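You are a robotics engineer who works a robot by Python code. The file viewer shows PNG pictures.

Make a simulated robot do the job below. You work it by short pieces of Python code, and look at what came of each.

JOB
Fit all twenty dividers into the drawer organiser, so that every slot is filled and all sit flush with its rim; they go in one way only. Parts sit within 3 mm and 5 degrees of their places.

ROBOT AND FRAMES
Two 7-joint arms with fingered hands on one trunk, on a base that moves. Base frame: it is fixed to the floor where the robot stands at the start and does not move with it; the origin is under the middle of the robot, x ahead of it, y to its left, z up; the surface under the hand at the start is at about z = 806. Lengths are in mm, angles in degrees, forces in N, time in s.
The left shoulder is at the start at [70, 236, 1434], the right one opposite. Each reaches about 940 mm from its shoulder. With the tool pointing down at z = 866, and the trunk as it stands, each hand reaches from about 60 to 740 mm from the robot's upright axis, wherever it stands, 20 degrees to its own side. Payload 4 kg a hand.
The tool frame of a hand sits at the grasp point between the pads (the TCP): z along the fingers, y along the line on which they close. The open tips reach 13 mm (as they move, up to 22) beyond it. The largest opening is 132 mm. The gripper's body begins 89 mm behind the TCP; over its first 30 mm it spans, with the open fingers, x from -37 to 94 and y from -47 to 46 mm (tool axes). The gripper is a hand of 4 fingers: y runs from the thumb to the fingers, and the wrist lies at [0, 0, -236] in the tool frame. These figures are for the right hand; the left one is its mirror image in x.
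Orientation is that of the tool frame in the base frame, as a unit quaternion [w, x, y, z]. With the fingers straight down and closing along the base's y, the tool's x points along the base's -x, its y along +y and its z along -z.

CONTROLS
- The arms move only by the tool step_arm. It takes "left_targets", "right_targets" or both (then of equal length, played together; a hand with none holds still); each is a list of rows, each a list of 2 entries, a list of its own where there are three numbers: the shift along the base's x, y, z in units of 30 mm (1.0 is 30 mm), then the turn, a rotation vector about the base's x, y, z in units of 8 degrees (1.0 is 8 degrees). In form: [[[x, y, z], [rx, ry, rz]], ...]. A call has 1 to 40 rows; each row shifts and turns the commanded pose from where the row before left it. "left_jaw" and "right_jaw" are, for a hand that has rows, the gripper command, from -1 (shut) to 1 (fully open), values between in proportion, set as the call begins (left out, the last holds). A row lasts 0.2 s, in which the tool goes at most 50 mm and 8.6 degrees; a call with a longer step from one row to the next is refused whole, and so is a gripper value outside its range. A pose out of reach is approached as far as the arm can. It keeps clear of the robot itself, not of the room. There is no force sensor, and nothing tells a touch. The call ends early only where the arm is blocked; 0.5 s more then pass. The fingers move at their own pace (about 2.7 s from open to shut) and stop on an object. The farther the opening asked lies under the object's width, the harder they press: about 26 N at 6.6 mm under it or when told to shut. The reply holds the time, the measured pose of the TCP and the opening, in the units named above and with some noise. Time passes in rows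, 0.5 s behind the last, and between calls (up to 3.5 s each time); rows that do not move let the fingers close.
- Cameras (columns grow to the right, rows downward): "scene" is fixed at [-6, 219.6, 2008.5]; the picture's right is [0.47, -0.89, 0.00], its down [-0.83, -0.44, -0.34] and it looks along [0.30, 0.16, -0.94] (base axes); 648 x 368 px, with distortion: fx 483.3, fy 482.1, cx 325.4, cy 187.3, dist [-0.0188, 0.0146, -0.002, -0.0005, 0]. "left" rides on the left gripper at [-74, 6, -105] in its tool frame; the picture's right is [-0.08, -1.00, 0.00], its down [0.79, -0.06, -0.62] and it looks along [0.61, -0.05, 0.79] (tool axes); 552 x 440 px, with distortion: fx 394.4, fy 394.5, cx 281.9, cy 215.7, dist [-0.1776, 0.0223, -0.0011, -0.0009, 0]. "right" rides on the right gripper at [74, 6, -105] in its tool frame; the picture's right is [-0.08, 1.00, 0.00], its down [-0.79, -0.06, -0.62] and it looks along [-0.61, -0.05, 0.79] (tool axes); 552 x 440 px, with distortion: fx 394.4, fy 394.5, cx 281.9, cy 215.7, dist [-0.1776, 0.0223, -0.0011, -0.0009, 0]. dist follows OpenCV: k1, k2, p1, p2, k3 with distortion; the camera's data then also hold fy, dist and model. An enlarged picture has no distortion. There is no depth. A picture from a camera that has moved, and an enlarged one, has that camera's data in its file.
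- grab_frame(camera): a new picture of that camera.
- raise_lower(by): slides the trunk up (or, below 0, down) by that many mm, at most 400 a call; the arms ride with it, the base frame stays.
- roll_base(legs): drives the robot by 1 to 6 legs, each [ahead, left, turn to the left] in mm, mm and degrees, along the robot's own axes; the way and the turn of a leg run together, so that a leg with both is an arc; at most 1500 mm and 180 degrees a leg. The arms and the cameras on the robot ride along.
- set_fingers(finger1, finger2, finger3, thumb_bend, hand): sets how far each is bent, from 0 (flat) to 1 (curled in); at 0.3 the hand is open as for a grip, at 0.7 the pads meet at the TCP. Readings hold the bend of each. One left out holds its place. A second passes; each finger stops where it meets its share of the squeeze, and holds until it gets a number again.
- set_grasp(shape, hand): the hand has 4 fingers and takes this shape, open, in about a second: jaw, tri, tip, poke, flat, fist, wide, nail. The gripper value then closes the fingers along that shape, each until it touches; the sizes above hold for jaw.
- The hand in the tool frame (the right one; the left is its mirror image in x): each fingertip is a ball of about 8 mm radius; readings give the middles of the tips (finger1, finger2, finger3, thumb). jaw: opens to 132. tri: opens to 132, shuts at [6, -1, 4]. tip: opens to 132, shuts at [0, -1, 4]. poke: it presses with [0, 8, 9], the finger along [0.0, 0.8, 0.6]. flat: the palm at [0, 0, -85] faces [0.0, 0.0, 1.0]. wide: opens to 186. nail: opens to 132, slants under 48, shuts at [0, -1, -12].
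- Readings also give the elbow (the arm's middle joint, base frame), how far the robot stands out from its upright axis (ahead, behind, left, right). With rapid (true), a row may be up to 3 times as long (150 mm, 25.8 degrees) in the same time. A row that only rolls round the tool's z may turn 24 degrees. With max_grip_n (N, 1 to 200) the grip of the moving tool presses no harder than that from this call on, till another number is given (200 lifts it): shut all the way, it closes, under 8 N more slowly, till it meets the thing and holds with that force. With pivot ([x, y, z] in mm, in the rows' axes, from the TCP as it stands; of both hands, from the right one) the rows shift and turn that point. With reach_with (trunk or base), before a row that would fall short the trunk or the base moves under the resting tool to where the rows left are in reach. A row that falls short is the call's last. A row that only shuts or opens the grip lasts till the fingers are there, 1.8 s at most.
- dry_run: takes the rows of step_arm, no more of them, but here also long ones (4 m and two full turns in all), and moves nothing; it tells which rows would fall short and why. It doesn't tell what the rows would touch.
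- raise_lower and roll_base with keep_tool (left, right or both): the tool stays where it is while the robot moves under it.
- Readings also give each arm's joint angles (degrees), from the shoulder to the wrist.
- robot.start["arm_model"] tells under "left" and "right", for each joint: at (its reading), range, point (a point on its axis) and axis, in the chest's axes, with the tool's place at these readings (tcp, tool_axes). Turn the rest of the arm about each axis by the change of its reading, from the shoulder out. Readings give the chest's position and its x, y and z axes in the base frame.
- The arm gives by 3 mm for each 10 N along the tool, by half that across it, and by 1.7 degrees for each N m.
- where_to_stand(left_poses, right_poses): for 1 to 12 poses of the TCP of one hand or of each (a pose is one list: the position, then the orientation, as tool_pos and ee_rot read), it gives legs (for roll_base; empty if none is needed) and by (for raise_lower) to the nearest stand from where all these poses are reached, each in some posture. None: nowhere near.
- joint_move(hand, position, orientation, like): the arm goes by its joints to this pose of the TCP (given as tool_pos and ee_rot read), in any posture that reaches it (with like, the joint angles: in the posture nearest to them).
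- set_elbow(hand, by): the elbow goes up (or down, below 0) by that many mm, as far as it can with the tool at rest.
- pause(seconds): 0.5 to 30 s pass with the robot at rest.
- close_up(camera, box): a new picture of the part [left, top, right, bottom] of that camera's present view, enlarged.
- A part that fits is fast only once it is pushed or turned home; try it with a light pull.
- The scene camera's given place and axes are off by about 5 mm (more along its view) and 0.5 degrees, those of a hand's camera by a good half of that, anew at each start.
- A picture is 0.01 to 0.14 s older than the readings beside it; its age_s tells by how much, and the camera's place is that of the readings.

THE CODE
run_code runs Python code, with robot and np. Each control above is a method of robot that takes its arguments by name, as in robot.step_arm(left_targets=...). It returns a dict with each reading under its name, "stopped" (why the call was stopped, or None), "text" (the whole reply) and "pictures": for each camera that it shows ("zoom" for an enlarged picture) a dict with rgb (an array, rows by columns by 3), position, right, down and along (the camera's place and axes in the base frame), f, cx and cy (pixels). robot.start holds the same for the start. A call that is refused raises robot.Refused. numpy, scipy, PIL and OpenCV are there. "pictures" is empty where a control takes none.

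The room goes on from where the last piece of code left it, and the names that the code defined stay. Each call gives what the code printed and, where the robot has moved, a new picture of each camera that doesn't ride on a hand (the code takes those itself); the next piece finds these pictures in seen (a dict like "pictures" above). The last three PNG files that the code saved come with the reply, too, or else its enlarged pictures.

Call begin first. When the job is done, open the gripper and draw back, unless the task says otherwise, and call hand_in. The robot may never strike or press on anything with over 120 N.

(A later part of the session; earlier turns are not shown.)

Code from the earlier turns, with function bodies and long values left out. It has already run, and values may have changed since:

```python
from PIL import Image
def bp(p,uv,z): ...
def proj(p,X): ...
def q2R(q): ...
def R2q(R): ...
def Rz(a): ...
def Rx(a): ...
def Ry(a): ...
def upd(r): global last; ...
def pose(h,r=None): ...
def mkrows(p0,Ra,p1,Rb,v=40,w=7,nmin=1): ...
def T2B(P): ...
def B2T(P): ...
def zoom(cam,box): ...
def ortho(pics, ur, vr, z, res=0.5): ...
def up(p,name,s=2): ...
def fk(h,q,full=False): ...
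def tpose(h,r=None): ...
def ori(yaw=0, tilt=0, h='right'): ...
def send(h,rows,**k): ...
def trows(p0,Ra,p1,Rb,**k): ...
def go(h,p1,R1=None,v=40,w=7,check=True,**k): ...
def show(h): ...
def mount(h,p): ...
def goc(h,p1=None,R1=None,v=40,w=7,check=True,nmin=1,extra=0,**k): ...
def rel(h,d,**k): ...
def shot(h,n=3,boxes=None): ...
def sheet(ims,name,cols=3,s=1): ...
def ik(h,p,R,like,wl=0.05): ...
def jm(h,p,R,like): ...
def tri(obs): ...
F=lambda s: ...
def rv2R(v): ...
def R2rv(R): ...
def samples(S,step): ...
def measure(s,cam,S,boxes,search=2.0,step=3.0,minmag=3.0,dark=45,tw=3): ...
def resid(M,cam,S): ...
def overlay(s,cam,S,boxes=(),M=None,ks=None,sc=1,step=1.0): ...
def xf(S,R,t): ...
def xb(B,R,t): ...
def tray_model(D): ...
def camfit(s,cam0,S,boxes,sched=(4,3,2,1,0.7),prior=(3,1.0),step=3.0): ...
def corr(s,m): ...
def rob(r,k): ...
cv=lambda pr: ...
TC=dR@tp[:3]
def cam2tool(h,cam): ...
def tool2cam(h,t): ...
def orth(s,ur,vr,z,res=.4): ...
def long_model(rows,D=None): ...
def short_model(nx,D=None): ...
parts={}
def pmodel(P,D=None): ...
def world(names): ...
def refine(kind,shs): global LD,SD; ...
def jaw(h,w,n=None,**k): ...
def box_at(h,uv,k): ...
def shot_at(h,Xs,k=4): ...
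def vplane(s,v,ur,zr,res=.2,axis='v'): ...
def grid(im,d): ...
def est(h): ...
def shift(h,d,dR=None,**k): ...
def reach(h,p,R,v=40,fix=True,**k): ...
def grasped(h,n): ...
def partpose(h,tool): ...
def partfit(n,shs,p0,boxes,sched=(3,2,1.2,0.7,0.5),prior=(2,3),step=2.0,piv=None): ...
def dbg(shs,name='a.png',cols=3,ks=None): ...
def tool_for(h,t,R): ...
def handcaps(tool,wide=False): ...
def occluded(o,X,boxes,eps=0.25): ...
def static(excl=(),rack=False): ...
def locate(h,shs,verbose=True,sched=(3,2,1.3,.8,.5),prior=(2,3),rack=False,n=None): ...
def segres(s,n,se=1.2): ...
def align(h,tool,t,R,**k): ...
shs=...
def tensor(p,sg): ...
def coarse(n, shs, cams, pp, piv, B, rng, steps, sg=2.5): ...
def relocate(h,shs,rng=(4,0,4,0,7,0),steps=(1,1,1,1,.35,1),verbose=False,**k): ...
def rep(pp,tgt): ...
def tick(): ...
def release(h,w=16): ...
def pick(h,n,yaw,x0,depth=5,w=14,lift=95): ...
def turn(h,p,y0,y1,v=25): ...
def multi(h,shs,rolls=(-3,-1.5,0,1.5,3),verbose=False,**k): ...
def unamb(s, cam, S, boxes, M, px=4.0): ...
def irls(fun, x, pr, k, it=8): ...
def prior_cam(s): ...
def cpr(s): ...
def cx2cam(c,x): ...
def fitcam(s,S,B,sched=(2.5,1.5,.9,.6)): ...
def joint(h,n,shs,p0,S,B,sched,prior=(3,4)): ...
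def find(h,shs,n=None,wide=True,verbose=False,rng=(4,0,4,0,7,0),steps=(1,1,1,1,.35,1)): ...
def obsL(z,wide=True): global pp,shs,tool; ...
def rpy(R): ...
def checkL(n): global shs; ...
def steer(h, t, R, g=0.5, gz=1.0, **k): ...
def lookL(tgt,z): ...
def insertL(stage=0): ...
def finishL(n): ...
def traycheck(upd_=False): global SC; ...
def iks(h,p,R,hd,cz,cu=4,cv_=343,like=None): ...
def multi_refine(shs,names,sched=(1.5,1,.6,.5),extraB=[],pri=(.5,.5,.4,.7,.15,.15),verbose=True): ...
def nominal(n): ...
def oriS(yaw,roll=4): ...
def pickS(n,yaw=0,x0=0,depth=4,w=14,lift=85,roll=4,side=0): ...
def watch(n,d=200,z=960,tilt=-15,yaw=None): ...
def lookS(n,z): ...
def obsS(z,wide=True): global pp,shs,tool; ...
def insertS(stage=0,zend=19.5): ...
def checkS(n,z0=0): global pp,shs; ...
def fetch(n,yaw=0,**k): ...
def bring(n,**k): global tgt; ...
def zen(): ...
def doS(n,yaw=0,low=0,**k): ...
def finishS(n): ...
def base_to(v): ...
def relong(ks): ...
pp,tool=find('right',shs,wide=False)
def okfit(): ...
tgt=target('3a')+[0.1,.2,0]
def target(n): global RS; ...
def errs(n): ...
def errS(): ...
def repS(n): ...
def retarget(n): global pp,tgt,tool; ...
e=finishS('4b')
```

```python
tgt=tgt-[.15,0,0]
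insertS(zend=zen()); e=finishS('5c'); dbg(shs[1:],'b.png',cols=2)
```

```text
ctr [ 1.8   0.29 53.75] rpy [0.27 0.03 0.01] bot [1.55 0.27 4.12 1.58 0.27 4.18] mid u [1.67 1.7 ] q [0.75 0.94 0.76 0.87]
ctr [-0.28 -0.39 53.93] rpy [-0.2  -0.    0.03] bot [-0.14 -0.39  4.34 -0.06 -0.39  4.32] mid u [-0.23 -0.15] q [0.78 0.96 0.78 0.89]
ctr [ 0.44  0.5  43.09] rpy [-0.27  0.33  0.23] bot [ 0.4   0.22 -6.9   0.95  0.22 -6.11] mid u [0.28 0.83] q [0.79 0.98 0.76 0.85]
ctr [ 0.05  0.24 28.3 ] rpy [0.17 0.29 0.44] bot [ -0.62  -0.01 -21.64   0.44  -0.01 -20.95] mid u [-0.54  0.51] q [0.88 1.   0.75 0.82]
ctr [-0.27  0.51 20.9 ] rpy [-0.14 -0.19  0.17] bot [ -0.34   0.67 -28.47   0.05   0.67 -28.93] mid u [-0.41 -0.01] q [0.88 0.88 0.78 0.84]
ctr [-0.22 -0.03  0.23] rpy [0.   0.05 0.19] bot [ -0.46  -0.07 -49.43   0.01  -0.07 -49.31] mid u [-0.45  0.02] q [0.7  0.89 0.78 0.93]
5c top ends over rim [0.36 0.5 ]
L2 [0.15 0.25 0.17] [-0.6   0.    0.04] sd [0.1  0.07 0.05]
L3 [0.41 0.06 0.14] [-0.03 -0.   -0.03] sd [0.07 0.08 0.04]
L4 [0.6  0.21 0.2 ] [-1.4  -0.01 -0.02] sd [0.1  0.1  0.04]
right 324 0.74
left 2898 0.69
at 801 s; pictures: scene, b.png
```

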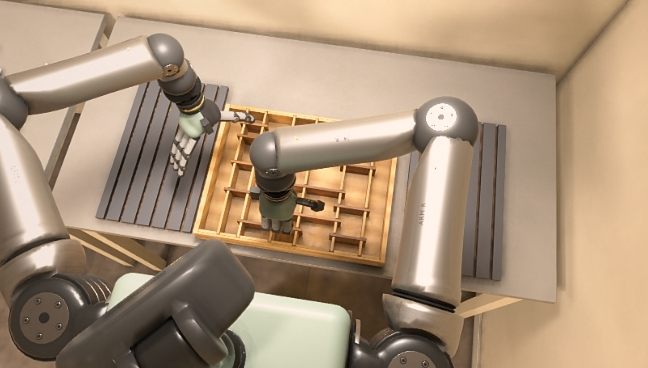

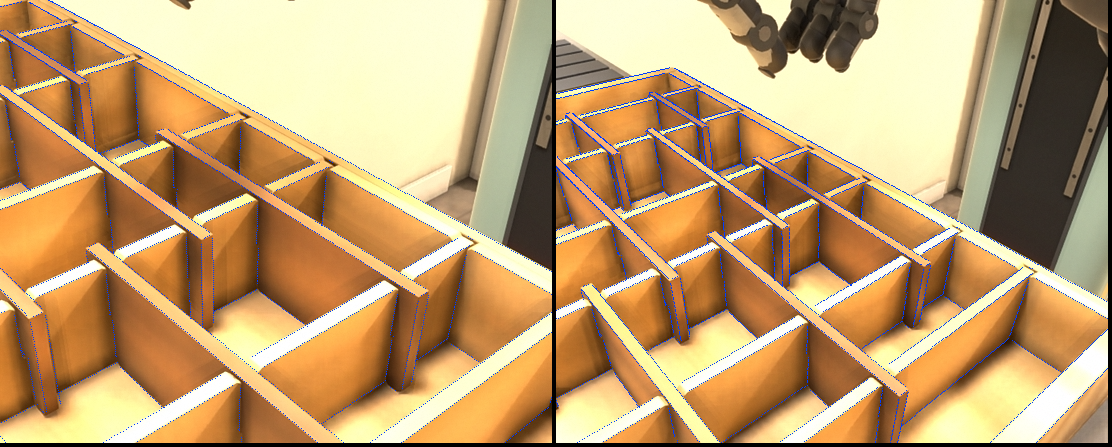

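```python
goc('left',[490,730,1000],ori(90,0,'left'))
goc('right',[450,300,1000],ori(90,0)); upd(robot.set_grasp(shape='wide',hand='right'))
goc('right',[400,340,1030],ori(0,10),extra=2); sv=[shot('right')]
goc('right',[490,130,1000],ori(90,-8),extra=2); sv.append(shot('right'))
goc('right',[440,-20,1030],ori(0,0)); show('right')
goc('left',[490,560,1000],ori(90,-5,'left'),extra=2); sv.append(shot('left'))
goc('left',[470,740,1020],ori(90,0,'left')); show('left')
sv.append(shot_at('scene',[TC+[a,b,-10] for a in (-120,0,120) for b in (-110,110)],5))
names=list(parts)
for n in names: parts[n]['t'],parts[n]['R']=nominal(n)[0]+[0,0,.2],nominal(n)[1].copy()
multi_refine(sv,names,sched=(2,1.2,.7,.5),pri=(1,1,1.5,1.5,.5,.5))
Image.fromarray(orth(sv[-1],[290,690],[90,600],TC[2],.4)).save('a.png')
up(sv[1]['full'],'b.png')
```

```text
right [ 438.05  -19.07 1032.9 ] [ 0.23 -0.04  0.14] w 185.5 q [121.9, 65.8, -123.2, 118.6, -80.5, 9.1, 49.7] elb [ 218.1  -198.55 1387.4 ]
left [ 468.32  739.52 1020.4 ] [ 0.29 -0.21 89.84] w 184.4 q [119.2, 64.6, -123.9, 108.6, -79.6, 9.1, -49.2] elb [ 226.01  882.04 1380.4 ]
L2 [0.05 0.24 0.26] [0.05 0.03 0.01] sd [0.05 0.02 0.03]
L4 [0.27 0.27 0.26] [-0.16  0.03 -0.02] sd [0.07 0.02 0.02]
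L6 [0.32 0.09 0.16] [-0.01 -0.   -0.12] sd [0.06 0.02 0.03]
L1 [0.15 0.21 0.25] [0.08 0.02 0.  ] sd [0.05 0.02 0.03]
L5 [0.39 0.14 0.18] [-0.11  0.02 -0.06] sd [0.05 0.02 0.03]
L3 [0.13 0.27 0.26] [-0.06  0.03 -0.01] sd [0.05 0.02 0.03]
1a [0.23 0.05 0.22] [ 0.04 -0.1  -0.01] sd [0.06 0.04 0.09]
1b [0.31 0.13 0.03] [ 0.17 -0.11  0.02] sd [0.05 0.03 0.08]
2a [0.33 0.03 0.1 ] [-0.06 -0.09 -0.05] sd [0.05 0.05 0.07]
2b [0.6  0.64 0.31] [-0.13  0.07  0.09] sd [0.06 0.02 0.07]
3a [0.13 0.41 0.18] [-0.09  0.19 -0.44] sd [0.06 0.06 0.1 ]
3b [ 0.07 -0.09  0.25] [-0.09  0.03  0.04] sd [0.06 0.05 0.08]
3c [0.25 0.06 0.14] [-0.   -0.06 -0.04] sd [0.04 0.04 0.08]
4a [0.42 0.46 0.3 ] [-0.02  0.03 -0.06] sd [0.09 0.03 0.09]
4b [ 0.4   0.28 -0.02] [-0.03  0.23 -0.16] sd [0.06 0.04 0.1 ]
5a [0.07 0.41 0.25] [-0.05  0.07 -0.17] sd [0.06 0.05 0.09]
5b [0.15 0.04 0.31] [ 0.01  0.1  -0.04] sd [0.06 0.04 0.09]
5c [ 0.12 -0.07  0.3 ] [-0.12 -0.11  0.06] sd [0.05 0.02 0.05]
6a [0.48 0.13 0.27] [ 0.18  0.06 -0.06] sd [0.06 0.03 0.07]
6b [0.4  0.07 0.29] [ 0.09  0.02 -0.1 ] sd [0.06 0.02 0.05]
right 4128 0.89
right 4029 0.86
left 4263 0.81
scene 6932 0.86
at 819 s; pictures: scene, a.png, b.png
```

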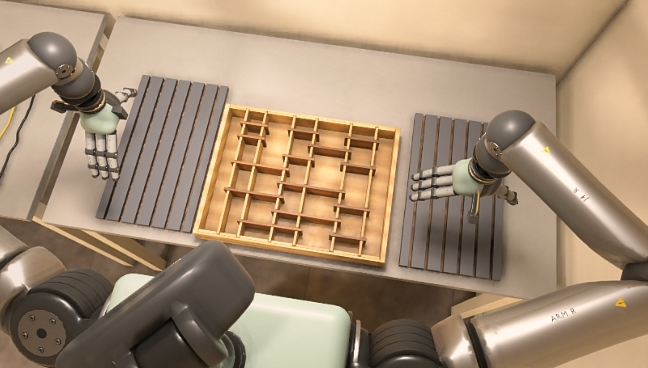

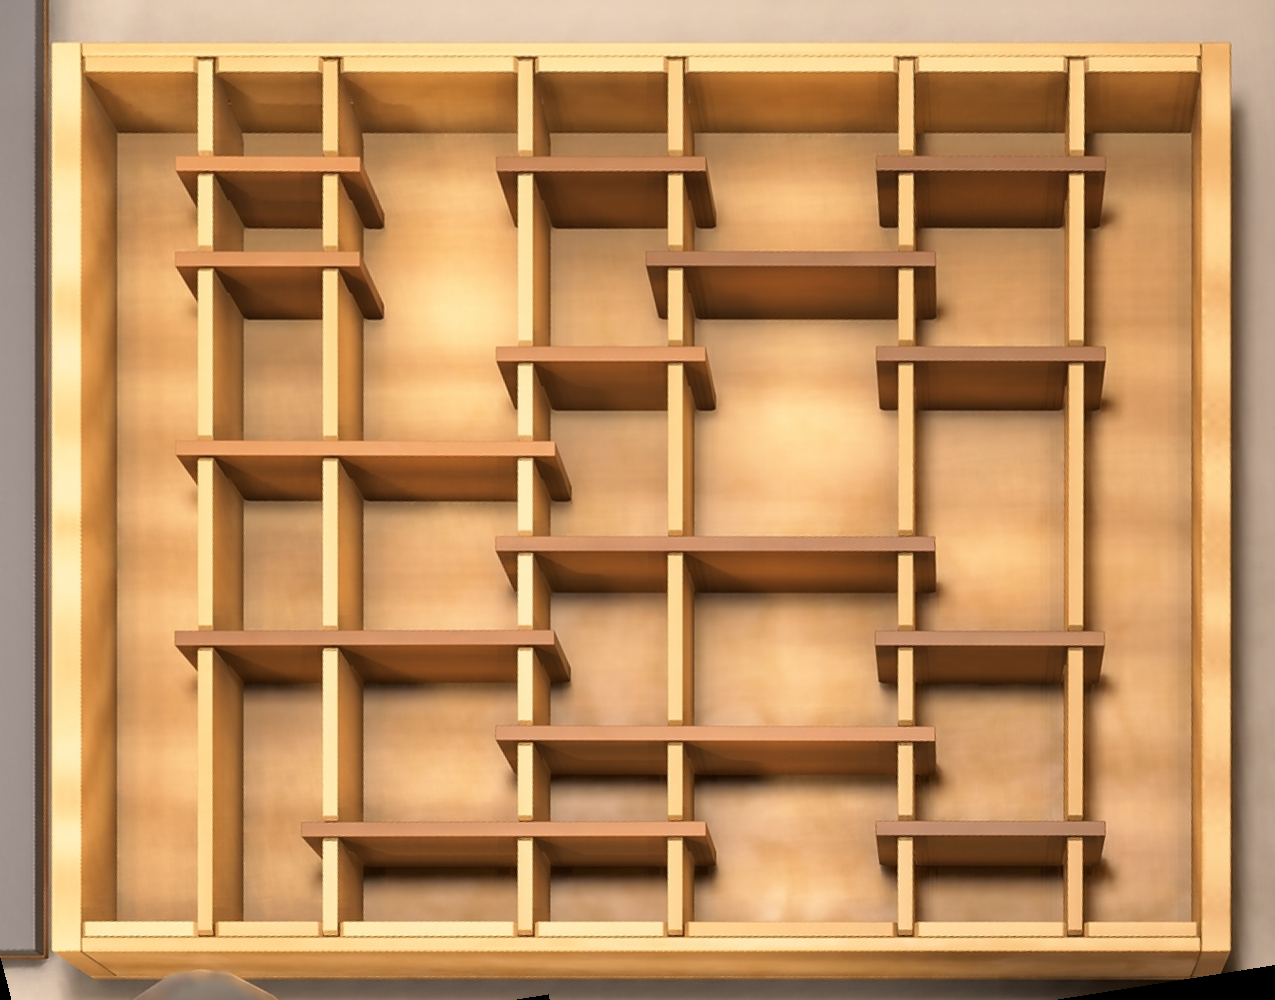

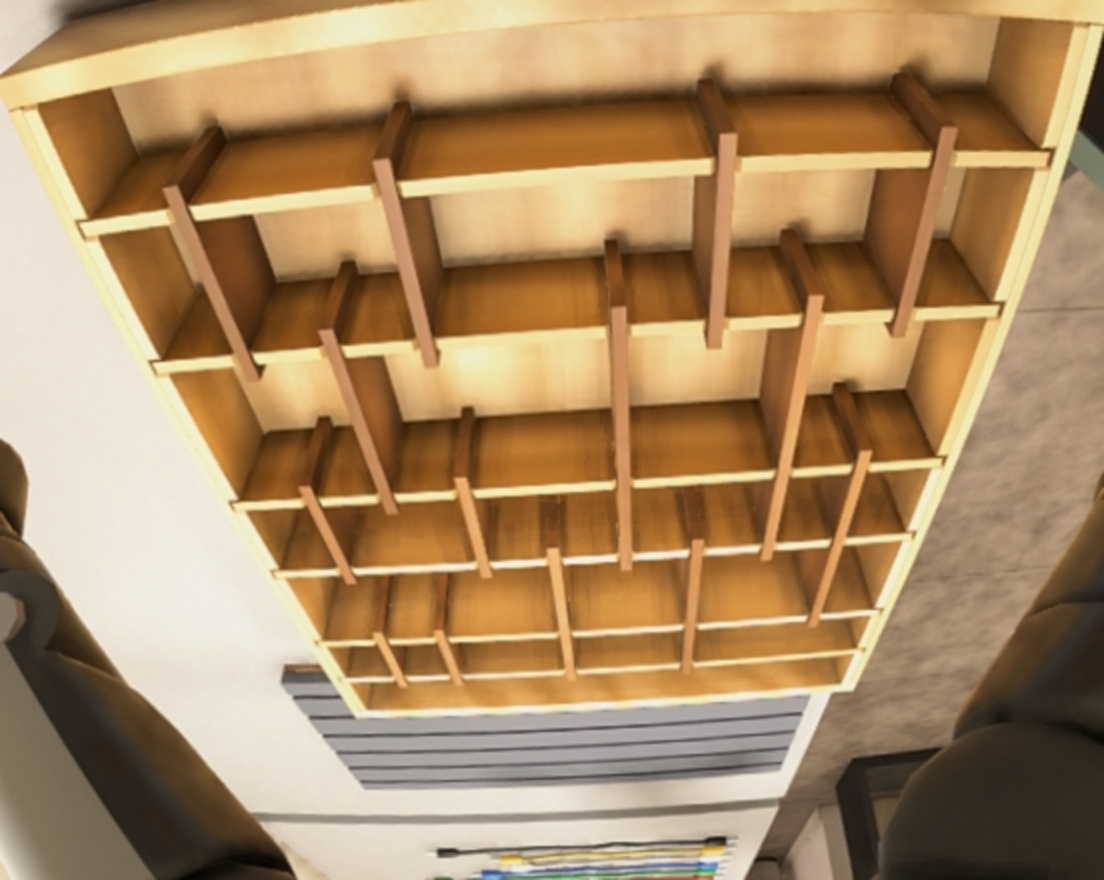

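Request:
hand_in()

```text
Handed in.
```

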